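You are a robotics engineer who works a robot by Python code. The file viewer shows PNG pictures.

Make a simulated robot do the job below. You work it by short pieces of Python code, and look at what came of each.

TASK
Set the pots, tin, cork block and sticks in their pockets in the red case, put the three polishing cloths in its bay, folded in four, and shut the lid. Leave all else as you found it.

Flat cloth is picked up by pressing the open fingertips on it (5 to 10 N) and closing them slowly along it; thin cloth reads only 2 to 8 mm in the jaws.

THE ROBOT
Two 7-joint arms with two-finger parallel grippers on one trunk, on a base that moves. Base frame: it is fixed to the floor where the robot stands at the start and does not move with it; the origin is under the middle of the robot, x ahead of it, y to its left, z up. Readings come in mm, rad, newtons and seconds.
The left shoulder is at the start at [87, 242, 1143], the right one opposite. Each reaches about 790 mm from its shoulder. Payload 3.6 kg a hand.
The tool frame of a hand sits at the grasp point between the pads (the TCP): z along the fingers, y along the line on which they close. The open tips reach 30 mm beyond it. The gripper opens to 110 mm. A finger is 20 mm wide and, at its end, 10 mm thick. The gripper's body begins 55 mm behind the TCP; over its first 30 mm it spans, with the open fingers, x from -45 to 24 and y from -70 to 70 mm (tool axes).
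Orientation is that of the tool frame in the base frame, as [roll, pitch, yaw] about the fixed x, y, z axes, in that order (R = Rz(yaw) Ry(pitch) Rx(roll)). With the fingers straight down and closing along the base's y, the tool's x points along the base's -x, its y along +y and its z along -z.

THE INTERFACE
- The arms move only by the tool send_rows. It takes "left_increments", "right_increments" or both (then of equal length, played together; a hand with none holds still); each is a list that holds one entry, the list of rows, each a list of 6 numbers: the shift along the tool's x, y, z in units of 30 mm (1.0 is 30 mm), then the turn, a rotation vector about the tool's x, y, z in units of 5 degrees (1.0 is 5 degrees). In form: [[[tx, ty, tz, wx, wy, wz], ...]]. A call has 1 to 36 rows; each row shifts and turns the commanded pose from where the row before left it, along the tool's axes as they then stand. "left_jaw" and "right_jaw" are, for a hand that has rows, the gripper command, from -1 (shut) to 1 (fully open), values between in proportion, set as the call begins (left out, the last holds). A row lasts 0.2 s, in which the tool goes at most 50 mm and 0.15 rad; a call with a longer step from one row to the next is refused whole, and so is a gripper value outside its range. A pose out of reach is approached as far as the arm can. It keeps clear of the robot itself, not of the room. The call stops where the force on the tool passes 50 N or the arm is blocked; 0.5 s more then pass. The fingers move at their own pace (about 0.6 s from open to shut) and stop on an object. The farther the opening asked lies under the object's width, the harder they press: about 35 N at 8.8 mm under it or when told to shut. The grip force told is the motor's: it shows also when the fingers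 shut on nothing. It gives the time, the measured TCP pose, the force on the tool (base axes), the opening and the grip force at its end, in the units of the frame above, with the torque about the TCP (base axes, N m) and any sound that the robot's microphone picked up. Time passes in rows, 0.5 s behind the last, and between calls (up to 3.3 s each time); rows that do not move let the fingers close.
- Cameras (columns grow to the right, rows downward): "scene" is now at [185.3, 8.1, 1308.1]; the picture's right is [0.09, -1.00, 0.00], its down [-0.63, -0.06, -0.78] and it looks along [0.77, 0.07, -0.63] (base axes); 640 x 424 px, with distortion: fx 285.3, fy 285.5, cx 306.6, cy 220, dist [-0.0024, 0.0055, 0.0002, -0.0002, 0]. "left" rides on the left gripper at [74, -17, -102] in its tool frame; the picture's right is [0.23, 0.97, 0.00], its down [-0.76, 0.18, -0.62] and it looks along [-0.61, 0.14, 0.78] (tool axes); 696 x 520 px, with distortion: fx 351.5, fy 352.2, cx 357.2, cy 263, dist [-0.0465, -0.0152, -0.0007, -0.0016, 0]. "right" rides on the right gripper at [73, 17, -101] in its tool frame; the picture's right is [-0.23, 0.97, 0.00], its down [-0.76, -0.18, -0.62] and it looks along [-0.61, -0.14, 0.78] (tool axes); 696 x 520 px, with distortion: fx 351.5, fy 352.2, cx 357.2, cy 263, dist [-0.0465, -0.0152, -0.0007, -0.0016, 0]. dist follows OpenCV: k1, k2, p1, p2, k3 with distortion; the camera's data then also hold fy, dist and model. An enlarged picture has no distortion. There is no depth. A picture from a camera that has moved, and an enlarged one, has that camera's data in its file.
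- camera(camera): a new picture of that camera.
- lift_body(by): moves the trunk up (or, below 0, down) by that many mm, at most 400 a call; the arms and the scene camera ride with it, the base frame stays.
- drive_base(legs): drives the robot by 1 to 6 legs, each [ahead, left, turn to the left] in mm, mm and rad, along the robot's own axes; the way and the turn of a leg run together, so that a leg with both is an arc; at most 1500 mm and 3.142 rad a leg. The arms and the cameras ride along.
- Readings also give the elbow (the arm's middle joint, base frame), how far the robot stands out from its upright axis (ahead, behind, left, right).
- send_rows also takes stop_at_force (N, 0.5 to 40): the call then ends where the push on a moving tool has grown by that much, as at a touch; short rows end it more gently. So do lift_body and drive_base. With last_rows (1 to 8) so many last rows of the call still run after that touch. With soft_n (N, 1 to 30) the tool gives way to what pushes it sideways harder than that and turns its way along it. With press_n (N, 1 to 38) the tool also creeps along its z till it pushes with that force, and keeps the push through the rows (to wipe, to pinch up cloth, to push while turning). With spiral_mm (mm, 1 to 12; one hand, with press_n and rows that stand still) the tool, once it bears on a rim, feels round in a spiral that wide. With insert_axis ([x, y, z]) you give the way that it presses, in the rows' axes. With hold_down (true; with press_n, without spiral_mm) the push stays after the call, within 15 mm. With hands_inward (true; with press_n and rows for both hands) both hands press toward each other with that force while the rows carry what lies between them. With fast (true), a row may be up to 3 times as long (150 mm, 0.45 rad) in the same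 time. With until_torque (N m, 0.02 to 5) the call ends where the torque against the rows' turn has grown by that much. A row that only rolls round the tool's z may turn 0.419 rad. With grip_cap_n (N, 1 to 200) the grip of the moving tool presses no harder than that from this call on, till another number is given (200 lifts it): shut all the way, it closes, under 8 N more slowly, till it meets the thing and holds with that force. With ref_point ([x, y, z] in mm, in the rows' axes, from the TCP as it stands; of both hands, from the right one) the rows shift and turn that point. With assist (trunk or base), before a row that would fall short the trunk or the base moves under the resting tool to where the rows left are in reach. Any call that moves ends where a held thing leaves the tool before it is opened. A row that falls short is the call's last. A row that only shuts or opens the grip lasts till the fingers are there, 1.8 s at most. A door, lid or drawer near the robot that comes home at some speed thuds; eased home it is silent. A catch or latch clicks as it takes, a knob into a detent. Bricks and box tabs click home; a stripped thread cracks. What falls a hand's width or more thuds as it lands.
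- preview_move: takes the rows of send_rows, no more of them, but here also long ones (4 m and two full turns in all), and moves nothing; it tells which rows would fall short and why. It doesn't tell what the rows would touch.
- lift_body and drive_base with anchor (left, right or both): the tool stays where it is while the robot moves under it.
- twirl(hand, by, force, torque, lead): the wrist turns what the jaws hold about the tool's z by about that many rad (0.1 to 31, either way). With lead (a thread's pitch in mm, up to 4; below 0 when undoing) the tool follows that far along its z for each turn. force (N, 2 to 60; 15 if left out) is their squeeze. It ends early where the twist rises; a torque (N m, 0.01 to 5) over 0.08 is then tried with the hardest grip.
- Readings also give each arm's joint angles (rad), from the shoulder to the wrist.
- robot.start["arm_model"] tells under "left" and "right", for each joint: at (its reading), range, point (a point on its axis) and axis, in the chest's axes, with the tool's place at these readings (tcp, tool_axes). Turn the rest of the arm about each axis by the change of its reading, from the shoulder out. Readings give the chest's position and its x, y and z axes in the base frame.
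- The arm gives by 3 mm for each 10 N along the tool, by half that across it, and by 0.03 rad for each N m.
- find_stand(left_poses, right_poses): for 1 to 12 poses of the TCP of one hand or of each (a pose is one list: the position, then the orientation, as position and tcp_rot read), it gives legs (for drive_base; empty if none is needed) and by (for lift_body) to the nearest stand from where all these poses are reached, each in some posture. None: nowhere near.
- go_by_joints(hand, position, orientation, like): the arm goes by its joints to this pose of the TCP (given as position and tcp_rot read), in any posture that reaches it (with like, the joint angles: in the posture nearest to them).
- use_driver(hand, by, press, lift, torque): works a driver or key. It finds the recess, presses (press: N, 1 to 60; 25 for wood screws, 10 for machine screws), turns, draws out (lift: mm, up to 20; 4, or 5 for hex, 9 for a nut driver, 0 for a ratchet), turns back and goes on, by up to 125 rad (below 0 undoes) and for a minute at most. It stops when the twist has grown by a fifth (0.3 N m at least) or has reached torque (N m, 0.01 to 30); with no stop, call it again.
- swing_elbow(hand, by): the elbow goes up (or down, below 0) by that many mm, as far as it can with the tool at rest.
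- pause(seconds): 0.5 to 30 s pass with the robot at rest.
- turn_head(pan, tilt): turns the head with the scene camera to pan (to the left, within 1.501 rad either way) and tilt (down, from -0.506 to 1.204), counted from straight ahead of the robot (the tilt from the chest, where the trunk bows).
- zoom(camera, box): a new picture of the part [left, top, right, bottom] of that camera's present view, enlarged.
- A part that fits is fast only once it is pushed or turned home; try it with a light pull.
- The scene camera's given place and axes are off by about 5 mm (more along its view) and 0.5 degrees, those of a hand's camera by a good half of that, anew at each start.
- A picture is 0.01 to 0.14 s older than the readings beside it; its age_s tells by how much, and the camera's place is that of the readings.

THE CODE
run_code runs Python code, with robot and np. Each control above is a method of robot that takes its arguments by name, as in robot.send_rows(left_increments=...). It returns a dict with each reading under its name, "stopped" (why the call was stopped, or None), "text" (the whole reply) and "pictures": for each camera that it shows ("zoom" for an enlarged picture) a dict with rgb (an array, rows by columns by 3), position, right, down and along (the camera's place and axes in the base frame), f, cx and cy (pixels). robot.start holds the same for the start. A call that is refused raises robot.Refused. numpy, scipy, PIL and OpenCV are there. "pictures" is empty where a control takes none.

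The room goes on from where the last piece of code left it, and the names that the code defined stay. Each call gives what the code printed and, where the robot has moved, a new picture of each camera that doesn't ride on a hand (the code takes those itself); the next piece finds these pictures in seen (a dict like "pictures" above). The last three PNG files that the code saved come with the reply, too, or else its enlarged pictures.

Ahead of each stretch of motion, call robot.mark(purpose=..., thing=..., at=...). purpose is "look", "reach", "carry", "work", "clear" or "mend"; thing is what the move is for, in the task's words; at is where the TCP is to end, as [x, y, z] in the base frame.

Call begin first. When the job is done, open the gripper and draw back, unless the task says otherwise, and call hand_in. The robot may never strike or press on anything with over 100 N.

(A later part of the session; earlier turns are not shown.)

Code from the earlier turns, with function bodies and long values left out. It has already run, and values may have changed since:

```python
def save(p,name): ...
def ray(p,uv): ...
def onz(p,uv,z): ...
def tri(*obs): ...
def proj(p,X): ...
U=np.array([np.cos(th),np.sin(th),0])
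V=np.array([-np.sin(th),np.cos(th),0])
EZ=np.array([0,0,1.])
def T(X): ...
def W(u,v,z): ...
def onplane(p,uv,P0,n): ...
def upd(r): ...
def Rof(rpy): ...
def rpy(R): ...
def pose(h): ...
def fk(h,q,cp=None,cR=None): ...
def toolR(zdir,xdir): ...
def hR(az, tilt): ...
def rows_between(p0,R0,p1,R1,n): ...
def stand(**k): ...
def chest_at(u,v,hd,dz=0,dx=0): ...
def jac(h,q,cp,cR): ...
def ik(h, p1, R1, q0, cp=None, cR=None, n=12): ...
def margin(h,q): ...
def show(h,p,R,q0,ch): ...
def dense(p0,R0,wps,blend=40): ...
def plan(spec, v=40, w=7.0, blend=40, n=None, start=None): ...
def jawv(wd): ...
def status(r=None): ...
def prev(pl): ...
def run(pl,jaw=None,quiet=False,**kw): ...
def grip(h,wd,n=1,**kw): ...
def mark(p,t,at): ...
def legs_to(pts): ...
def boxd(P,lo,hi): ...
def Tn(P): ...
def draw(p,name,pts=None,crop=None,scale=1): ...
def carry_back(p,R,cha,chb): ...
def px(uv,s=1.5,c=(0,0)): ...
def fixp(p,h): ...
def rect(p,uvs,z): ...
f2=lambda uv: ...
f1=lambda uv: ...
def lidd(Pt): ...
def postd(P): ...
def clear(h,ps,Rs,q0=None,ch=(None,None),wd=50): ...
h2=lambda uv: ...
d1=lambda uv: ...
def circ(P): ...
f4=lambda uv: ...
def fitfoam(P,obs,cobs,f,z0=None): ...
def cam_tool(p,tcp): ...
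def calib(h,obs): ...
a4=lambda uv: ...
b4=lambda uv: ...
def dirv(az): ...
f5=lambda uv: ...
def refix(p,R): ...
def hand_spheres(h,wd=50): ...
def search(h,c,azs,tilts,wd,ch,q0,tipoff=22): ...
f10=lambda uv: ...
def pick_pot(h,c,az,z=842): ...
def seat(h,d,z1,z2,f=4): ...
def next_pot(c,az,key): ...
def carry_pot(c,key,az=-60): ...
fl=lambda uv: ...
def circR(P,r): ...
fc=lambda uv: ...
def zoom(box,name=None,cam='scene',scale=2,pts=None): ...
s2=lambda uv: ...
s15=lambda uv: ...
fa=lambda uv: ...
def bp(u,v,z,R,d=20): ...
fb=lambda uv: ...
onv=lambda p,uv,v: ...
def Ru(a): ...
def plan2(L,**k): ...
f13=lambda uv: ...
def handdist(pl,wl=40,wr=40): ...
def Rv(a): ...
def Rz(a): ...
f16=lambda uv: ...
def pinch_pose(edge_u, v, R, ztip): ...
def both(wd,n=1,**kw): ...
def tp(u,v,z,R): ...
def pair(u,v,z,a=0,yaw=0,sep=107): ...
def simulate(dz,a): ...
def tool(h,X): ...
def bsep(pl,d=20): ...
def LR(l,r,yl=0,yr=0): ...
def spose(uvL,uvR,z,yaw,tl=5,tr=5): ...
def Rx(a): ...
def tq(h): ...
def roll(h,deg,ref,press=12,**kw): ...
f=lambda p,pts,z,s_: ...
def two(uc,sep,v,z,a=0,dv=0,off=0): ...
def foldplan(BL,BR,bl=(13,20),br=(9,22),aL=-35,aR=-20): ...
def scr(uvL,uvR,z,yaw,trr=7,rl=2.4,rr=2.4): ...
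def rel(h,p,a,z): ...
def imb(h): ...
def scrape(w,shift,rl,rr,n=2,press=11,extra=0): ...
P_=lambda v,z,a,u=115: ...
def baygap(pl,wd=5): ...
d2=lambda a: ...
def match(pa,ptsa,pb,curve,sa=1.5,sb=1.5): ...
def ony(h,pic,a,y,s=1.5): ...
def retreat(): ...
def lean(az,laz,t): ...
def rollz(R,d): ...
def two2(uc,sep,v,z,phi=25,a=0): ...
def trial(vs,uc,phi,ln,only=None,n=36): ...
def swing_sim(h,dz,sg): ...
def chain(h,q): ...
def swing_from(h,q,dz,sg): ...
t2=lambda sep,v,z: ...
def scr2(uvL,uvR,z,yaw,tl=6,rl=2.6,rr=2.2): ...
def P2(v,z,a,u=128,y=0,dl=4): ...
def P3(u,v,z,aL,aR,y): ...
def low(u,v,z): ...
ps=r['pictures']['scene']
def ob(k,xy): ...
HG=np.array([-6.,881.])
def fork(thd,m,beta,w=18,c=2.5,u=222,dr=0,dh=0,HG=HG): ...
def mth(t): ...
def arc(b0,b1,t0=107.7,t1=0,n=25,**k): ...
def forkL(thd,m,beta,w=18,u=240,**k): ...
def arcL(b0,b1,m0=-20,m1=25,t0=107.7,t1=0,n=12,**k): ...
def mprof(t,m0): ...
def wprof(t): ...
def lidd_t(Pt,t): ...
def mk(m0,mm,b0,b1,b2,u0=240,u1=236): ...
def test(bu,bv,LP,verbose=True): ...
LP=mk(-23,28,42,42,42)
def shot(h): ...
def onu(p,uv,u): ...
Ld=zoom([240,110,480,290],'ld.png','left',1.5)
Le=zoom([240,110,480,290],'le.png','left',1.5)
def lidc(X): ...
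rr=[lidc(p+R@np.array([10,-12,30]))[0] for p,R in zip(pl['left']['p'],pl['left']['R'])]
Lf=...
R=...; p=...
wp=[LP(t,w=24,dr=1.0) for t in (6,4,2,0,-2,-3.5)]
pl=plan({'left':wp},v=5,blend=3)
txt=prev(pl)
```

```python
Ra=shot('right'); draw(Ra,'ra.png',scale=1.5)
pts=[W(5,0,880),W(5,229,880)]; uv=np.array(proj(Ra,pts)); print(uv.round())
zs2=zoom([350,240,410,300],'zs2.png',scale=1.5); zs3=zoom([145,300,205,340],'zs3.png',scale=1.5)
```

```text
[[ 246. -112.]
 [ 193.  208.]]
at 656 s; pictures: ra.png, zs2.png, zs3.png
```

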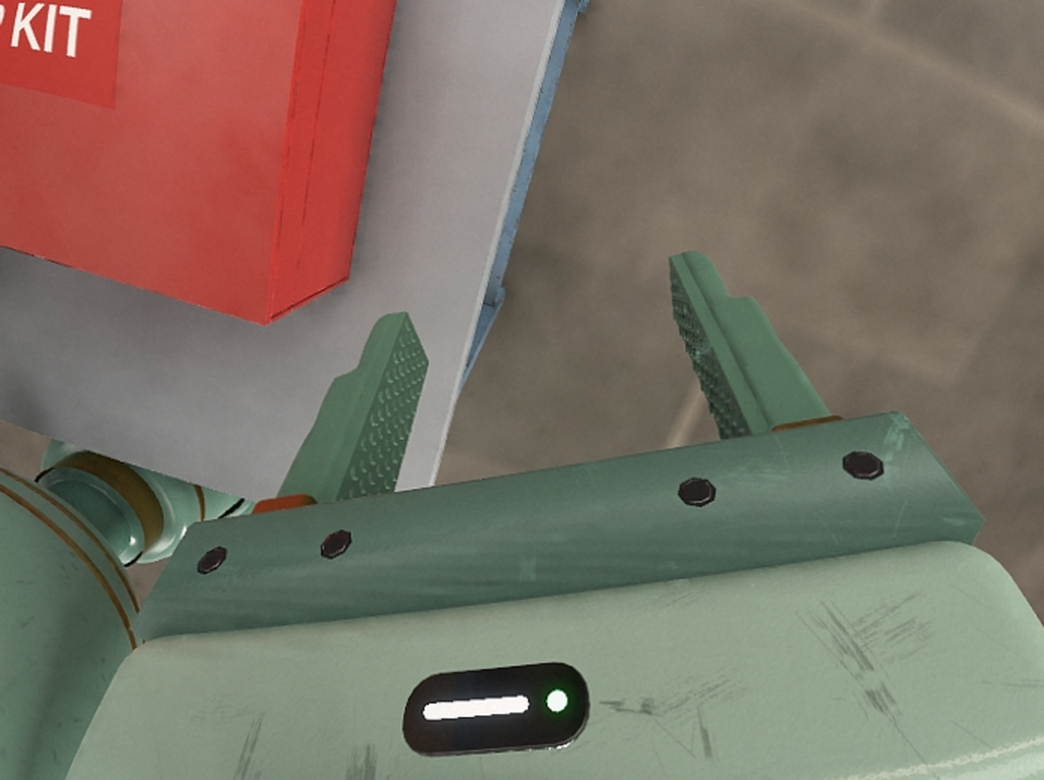

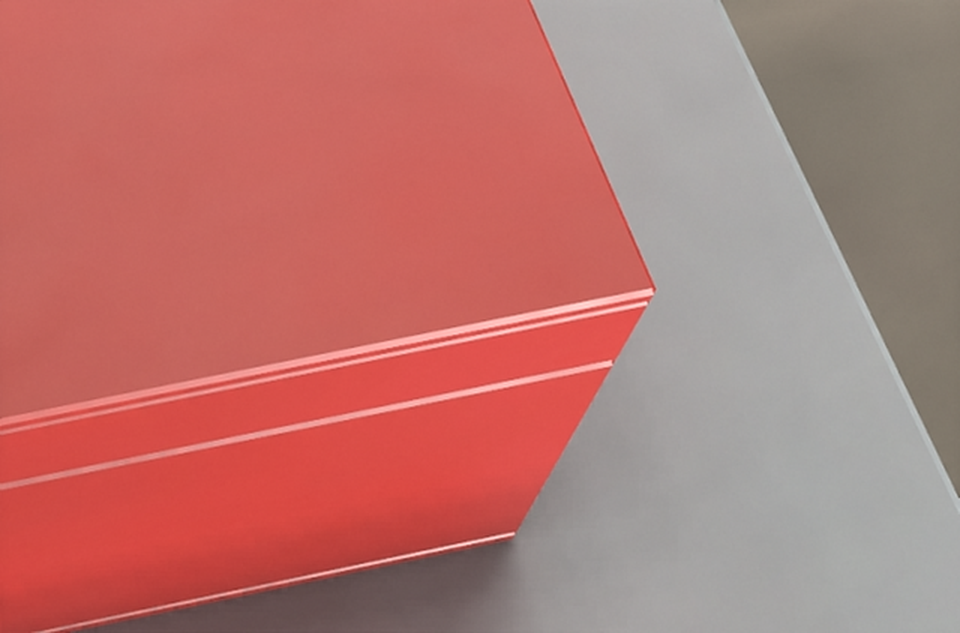

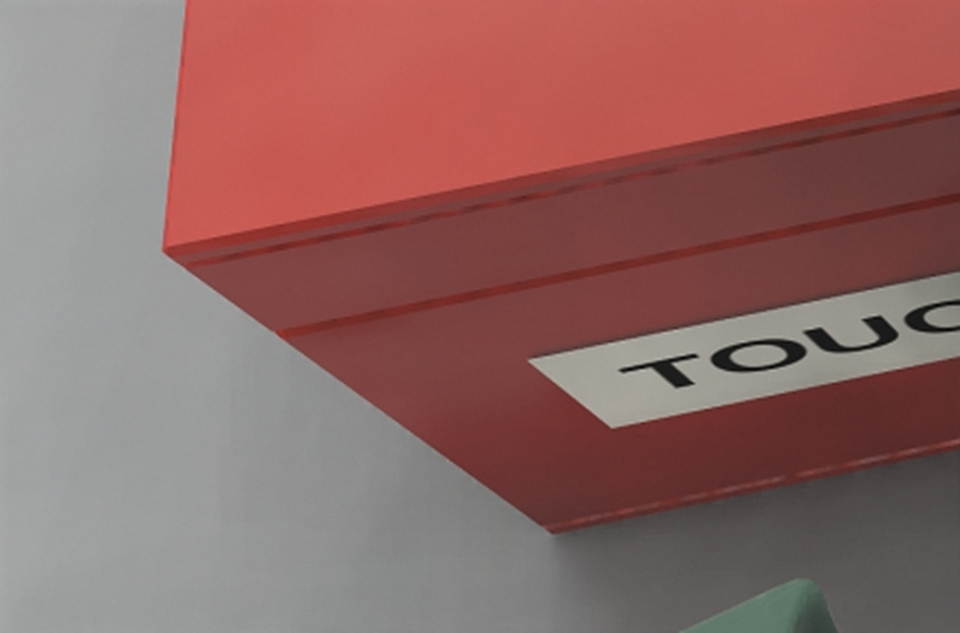

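```python
p,R=pose('left'); best=None
for end,Re in [(W(470,270,1010),Ru(25)@R),(W(500,250,1010),Ru(30)@R),(W(520,240,1000),Ru(35)@R)]:
    wp=[(p+3*EZ+8*U+6*V,R),(p+4*EZ+55*U+30*V,R),(p+35*EZ+120*U+38*V,Ru(8)@R),(end,Re)]
    pl=plan({'left':wp},v=32,w=6,blend=15); txt=prev(pl); print(T(end).round(),len(pl['left']['rows']),txt[:200])
    S=hand_spheres('left',60); dd=[]
    for a,Ra_ in zip(pl['left']['p'],pl['left']['R']):
        P=Tn(S[:,:3]@Ra_.T+a)
        dd.append([round((boxd(P,[5,-6,796],[440,228,909])-S[:,3]).min()),round((boxd(P,[184,228,904],[264,250,909])-S[:,3]).min()),round((boxd(P,[170,228,830],[275,272,850])-S[:,3]).min())])
    print(dd)
    if txt.startswith('every') and best is None: best=(pl,end)
```

```text
[ 470.  270. 1010.] 10 left hand would fall short: row 6, 7, 8, 9, 10 (row 6: joint 4 at its end (1 is at the shoulder); short by 17.0 mm and 0.035 rad; the last pose is in reach with the trunk moved by 50.0 mm; with assist
[[14, 22, 15], [22, 24, 18], [28, 26, 18], [36, 42, 32], [46, 63, 58], [56, 86, 86], [56, 108, 113], [58, 131, 141], [63, 156, 169], [71, 183, 197], [77, 194, 210]]
[ 500.  250. 1010.] 10 left hand would fall short: row 6, 7, 8, 9, 10 (row 6: joint 4 at its end (1 is at the shoulder); short by 32.0 mm and 0.087 rad; another posture of the arm reaches the last pose; with assist the robo
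[[14, 22, 15], [23, 24, 18], [29, 28, 19], [39, 50, 40], [50, 72, 70], [56, 98, 100], [52, 122, 129], [51, 149, 159], [56, 178, 190], [71, 208, 221], [80, 221, 235]]
[ 520.  240. 1000.] 11 left hand would fall short: row 6, 7, 8, 9 (row 6: joint 4 at its end (1 is at the shoulder); short by 20.0 mm and 0.052 rad; another posture of the arm reaches the last pose; with assist the robot lo
[[14, 22, 15], [23, 24, 18], [29, 27, 18], [38, 46, 36], [48, 68, 64], [56, 93, 93], [51, 116, 120], [48, 142, 148], [46, 168, 177], [55, 196, 206], [74, 225, 235], [85, 238, 248]]
at 656 s; pictures: scene
```

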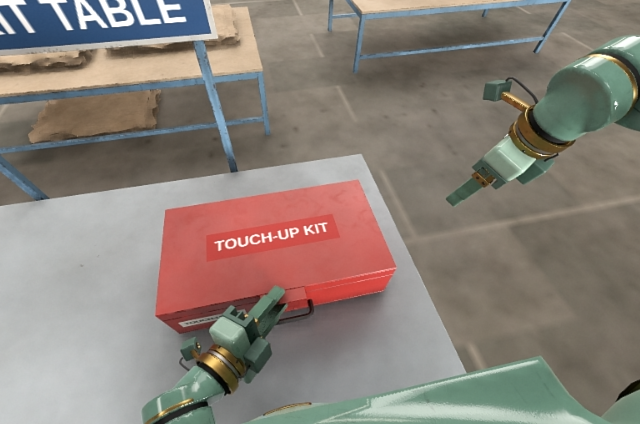

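```python
p,R=pose('left'); best=None
for mid,Rm_,end,Re in [(p+4*EZ+150*U+32*V,Ru(8)@R,W(540,270,940),Ru(25)@R),(p+0*EZ+160*U+32*V,Ru(12)@R,W(560,270,930),Ru(30)@R),(p+0*EZ+160*U+36*V,R,W(560,280,930),Ru(10)@R)]:
    wp=[(p+3*EZ+8*U+6*V,R),(p+4*EZ+55*U+30*V,R),(mid,Rm_),(end,Re)]
    pl=plan({'left':wp},v=34,w=6,blend=15); txt=prev(pl); print(T(end).round(),len(pl['left']['rows']),txt[:200])
    S=hand_spheres('left',70); dd=[]
    for a,Ra_ in zip(pl['left']['p'],pl['left']['R']):
        P=Tn(S[:,:3]@Ra_.T+a)
        dd.append([round((boxd(P,[5,-6,796],[440,228,909])-S[:,3]).min()),round((boxd(P,[184,228,904],[264,250,909])-S[:,3]).min()),round((boxd(P,[170,228,830],[275,272,850])-S[:,3]).min()),round((P[:,2]-S[:,3]).min()-796)])
    print(dd)
    if txt.startswith('every') and best is None: best=(pl,end)
```

```text
[540. 270. 940.] 10 every row is in reach
[[16, 27, 10, 64], [25, 29, 13, 67], [33, 33, 15, 68], [34, 51, 35, 68], [33, 79, 65, 68], [31, 110, 97, 68], [31, 142, 130, 73], [32, 175, 163, 79], [50, 207, 196, 86], [75, 238, 230, 93], [88, 253, 245, 96]]
[560. 270. 930.] 11 every row is in reach
[[16, 27, 10, 64], [25, 29, 13, 67], [33, 32, 14, 67], [34, 48, 32, 67], [30, 73, 60, 66], [26, 102, 90, 65], [23, 133, 122, 65], [22, 164, 153, 70], [35, 196, 185, 75], [58, 227, 217, 80], [87, 259, 249, 85], [101, 273, 263, 87]]
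[560. 280. 930.] 11 every row is in reach
[[16, 27, 10, 64], [25, 29, 13, 67], [33, 32, 14, 67], [36, 49, 32, 67], [36, 74, 59, 66], [36, 104, 89, 65], [36, 134, 121, 65], [36, 166, 152, 69], [47, 197, 184, 73], [68, 228, 216, 78], [94, 259, 248, 82], [107, 273, 262, 84]]
at 656 s; pictures: scene
```

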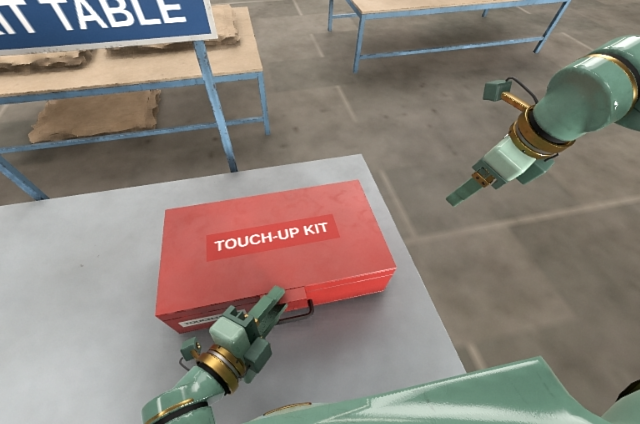

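```python
mark('clear','lid',W(560,280,930))
r=run(pl,jaw={'left':64})
sf=robot.camera(camera='scene')['pictures']['scene']; draw(sf,'sf.png',scale=2)
zf=zoom([140,165,410,345],'zf.png',scale=2); draw(shot('left'),'lz.png',scale=1.5)
print('case bottom front corners now',f(sf,[(358,666),(766,580)],796,2),'before',f(ps,[(361,604),(751,528)],796,2))
```

```text
left T [560.6 280.5 932.7] F [-1.9, -0.2, 0.1] w 64.4 g 0.1 q [-1.15, 1.03, 0.42, 2.17, -0.54, 0.47, -0.22] elb [ 755.  626. 1177.]
right T [-130.8  156.3 1040.9] F [-0.6, 0.8, 0.4] w 76.6 g 0.1 q [1.86, 1.46, -1.86, 2.15, -2.07, 1.44, -0.25] elb [-312.  441. 1253.]
base [240. 553.] -90.6 chest [667.1, 640.5, 1251.0]
>> left joints allow a turn about the tool's z of: [3.316, -3.142]
case bottom front corners now [[442, 226], [10, 225]] before [[443, 224], [5, 225]]
at 659 s; pictures: scene, sf.png, zf.png, lz.png
```

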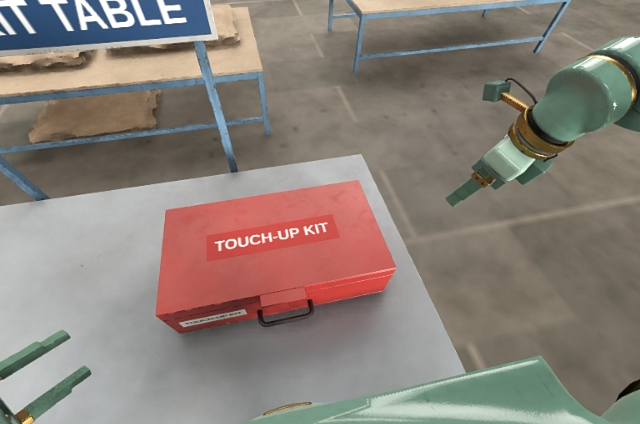

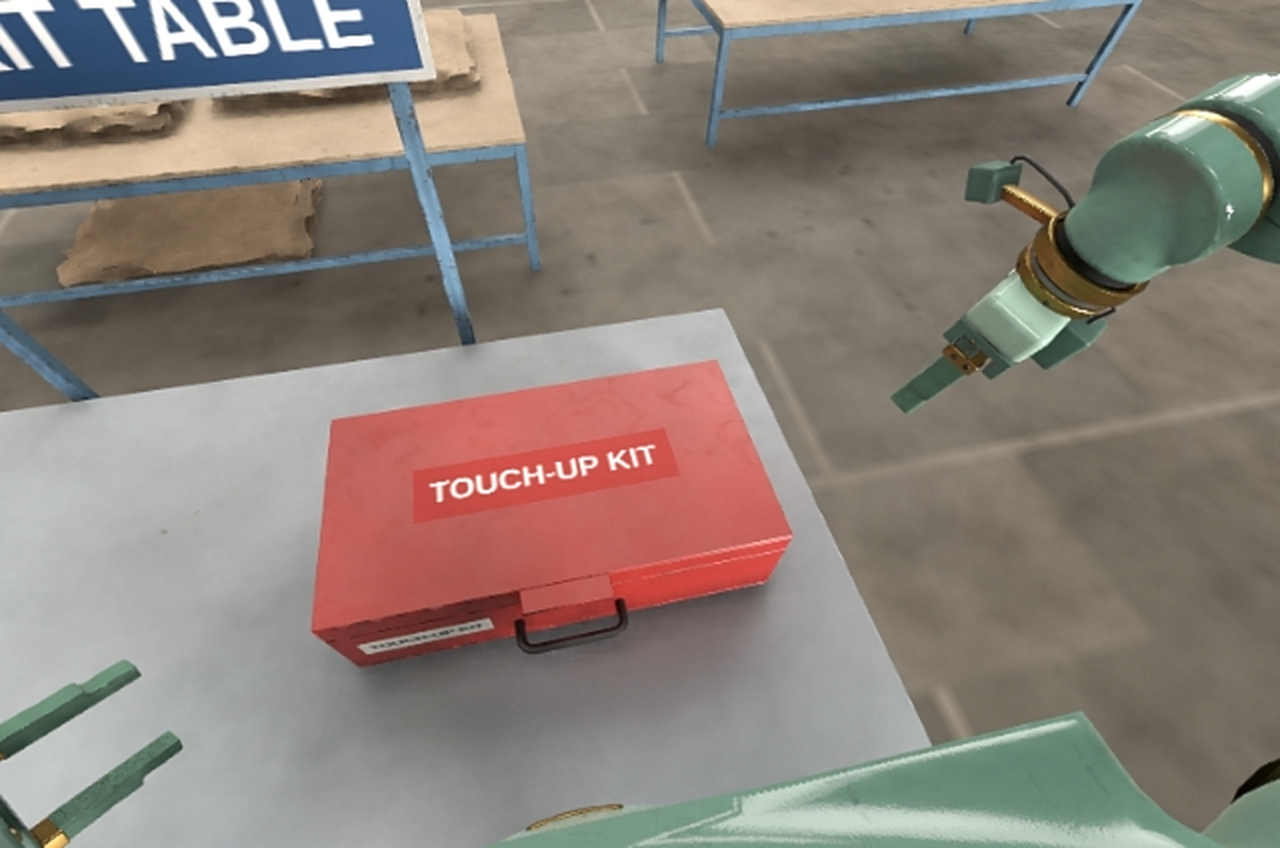

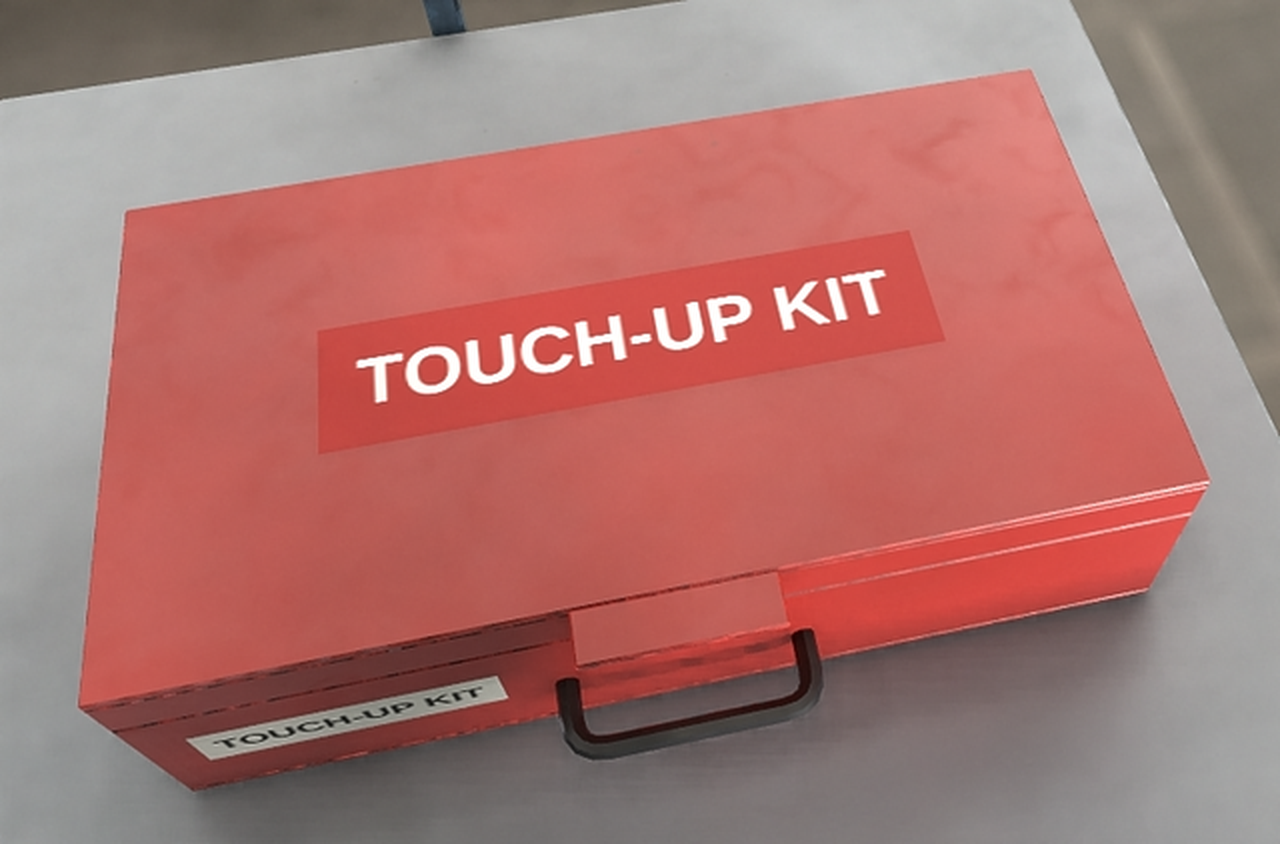

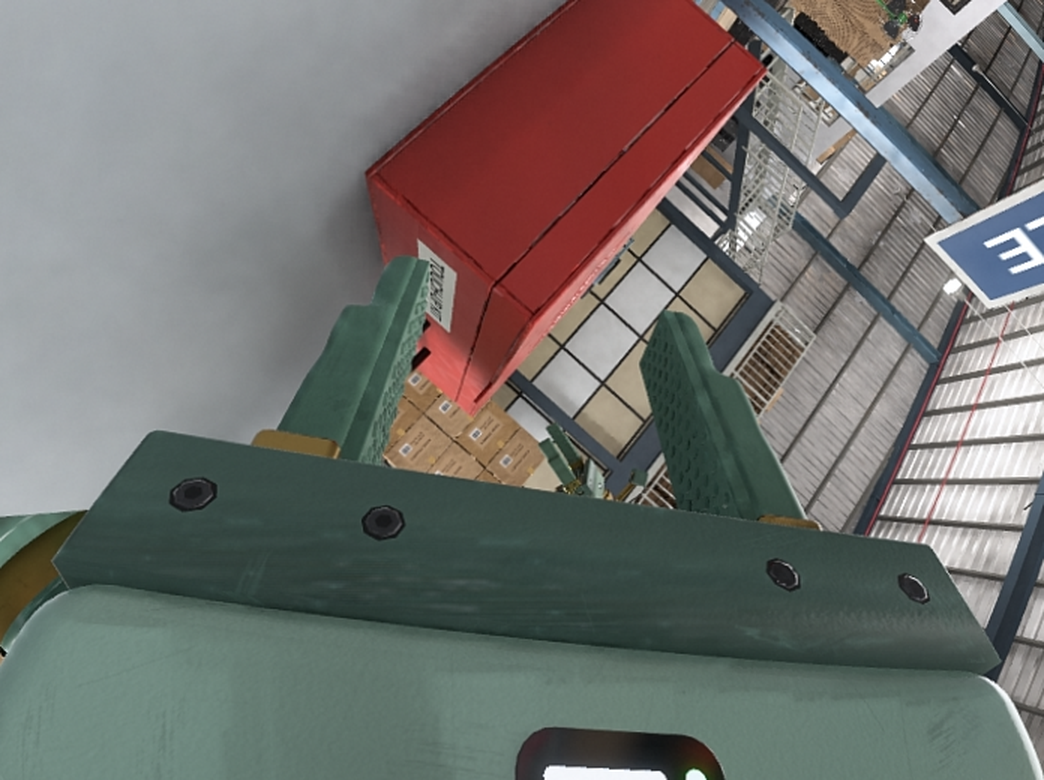

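Request:
hand_in()

```text
Handed in.
```

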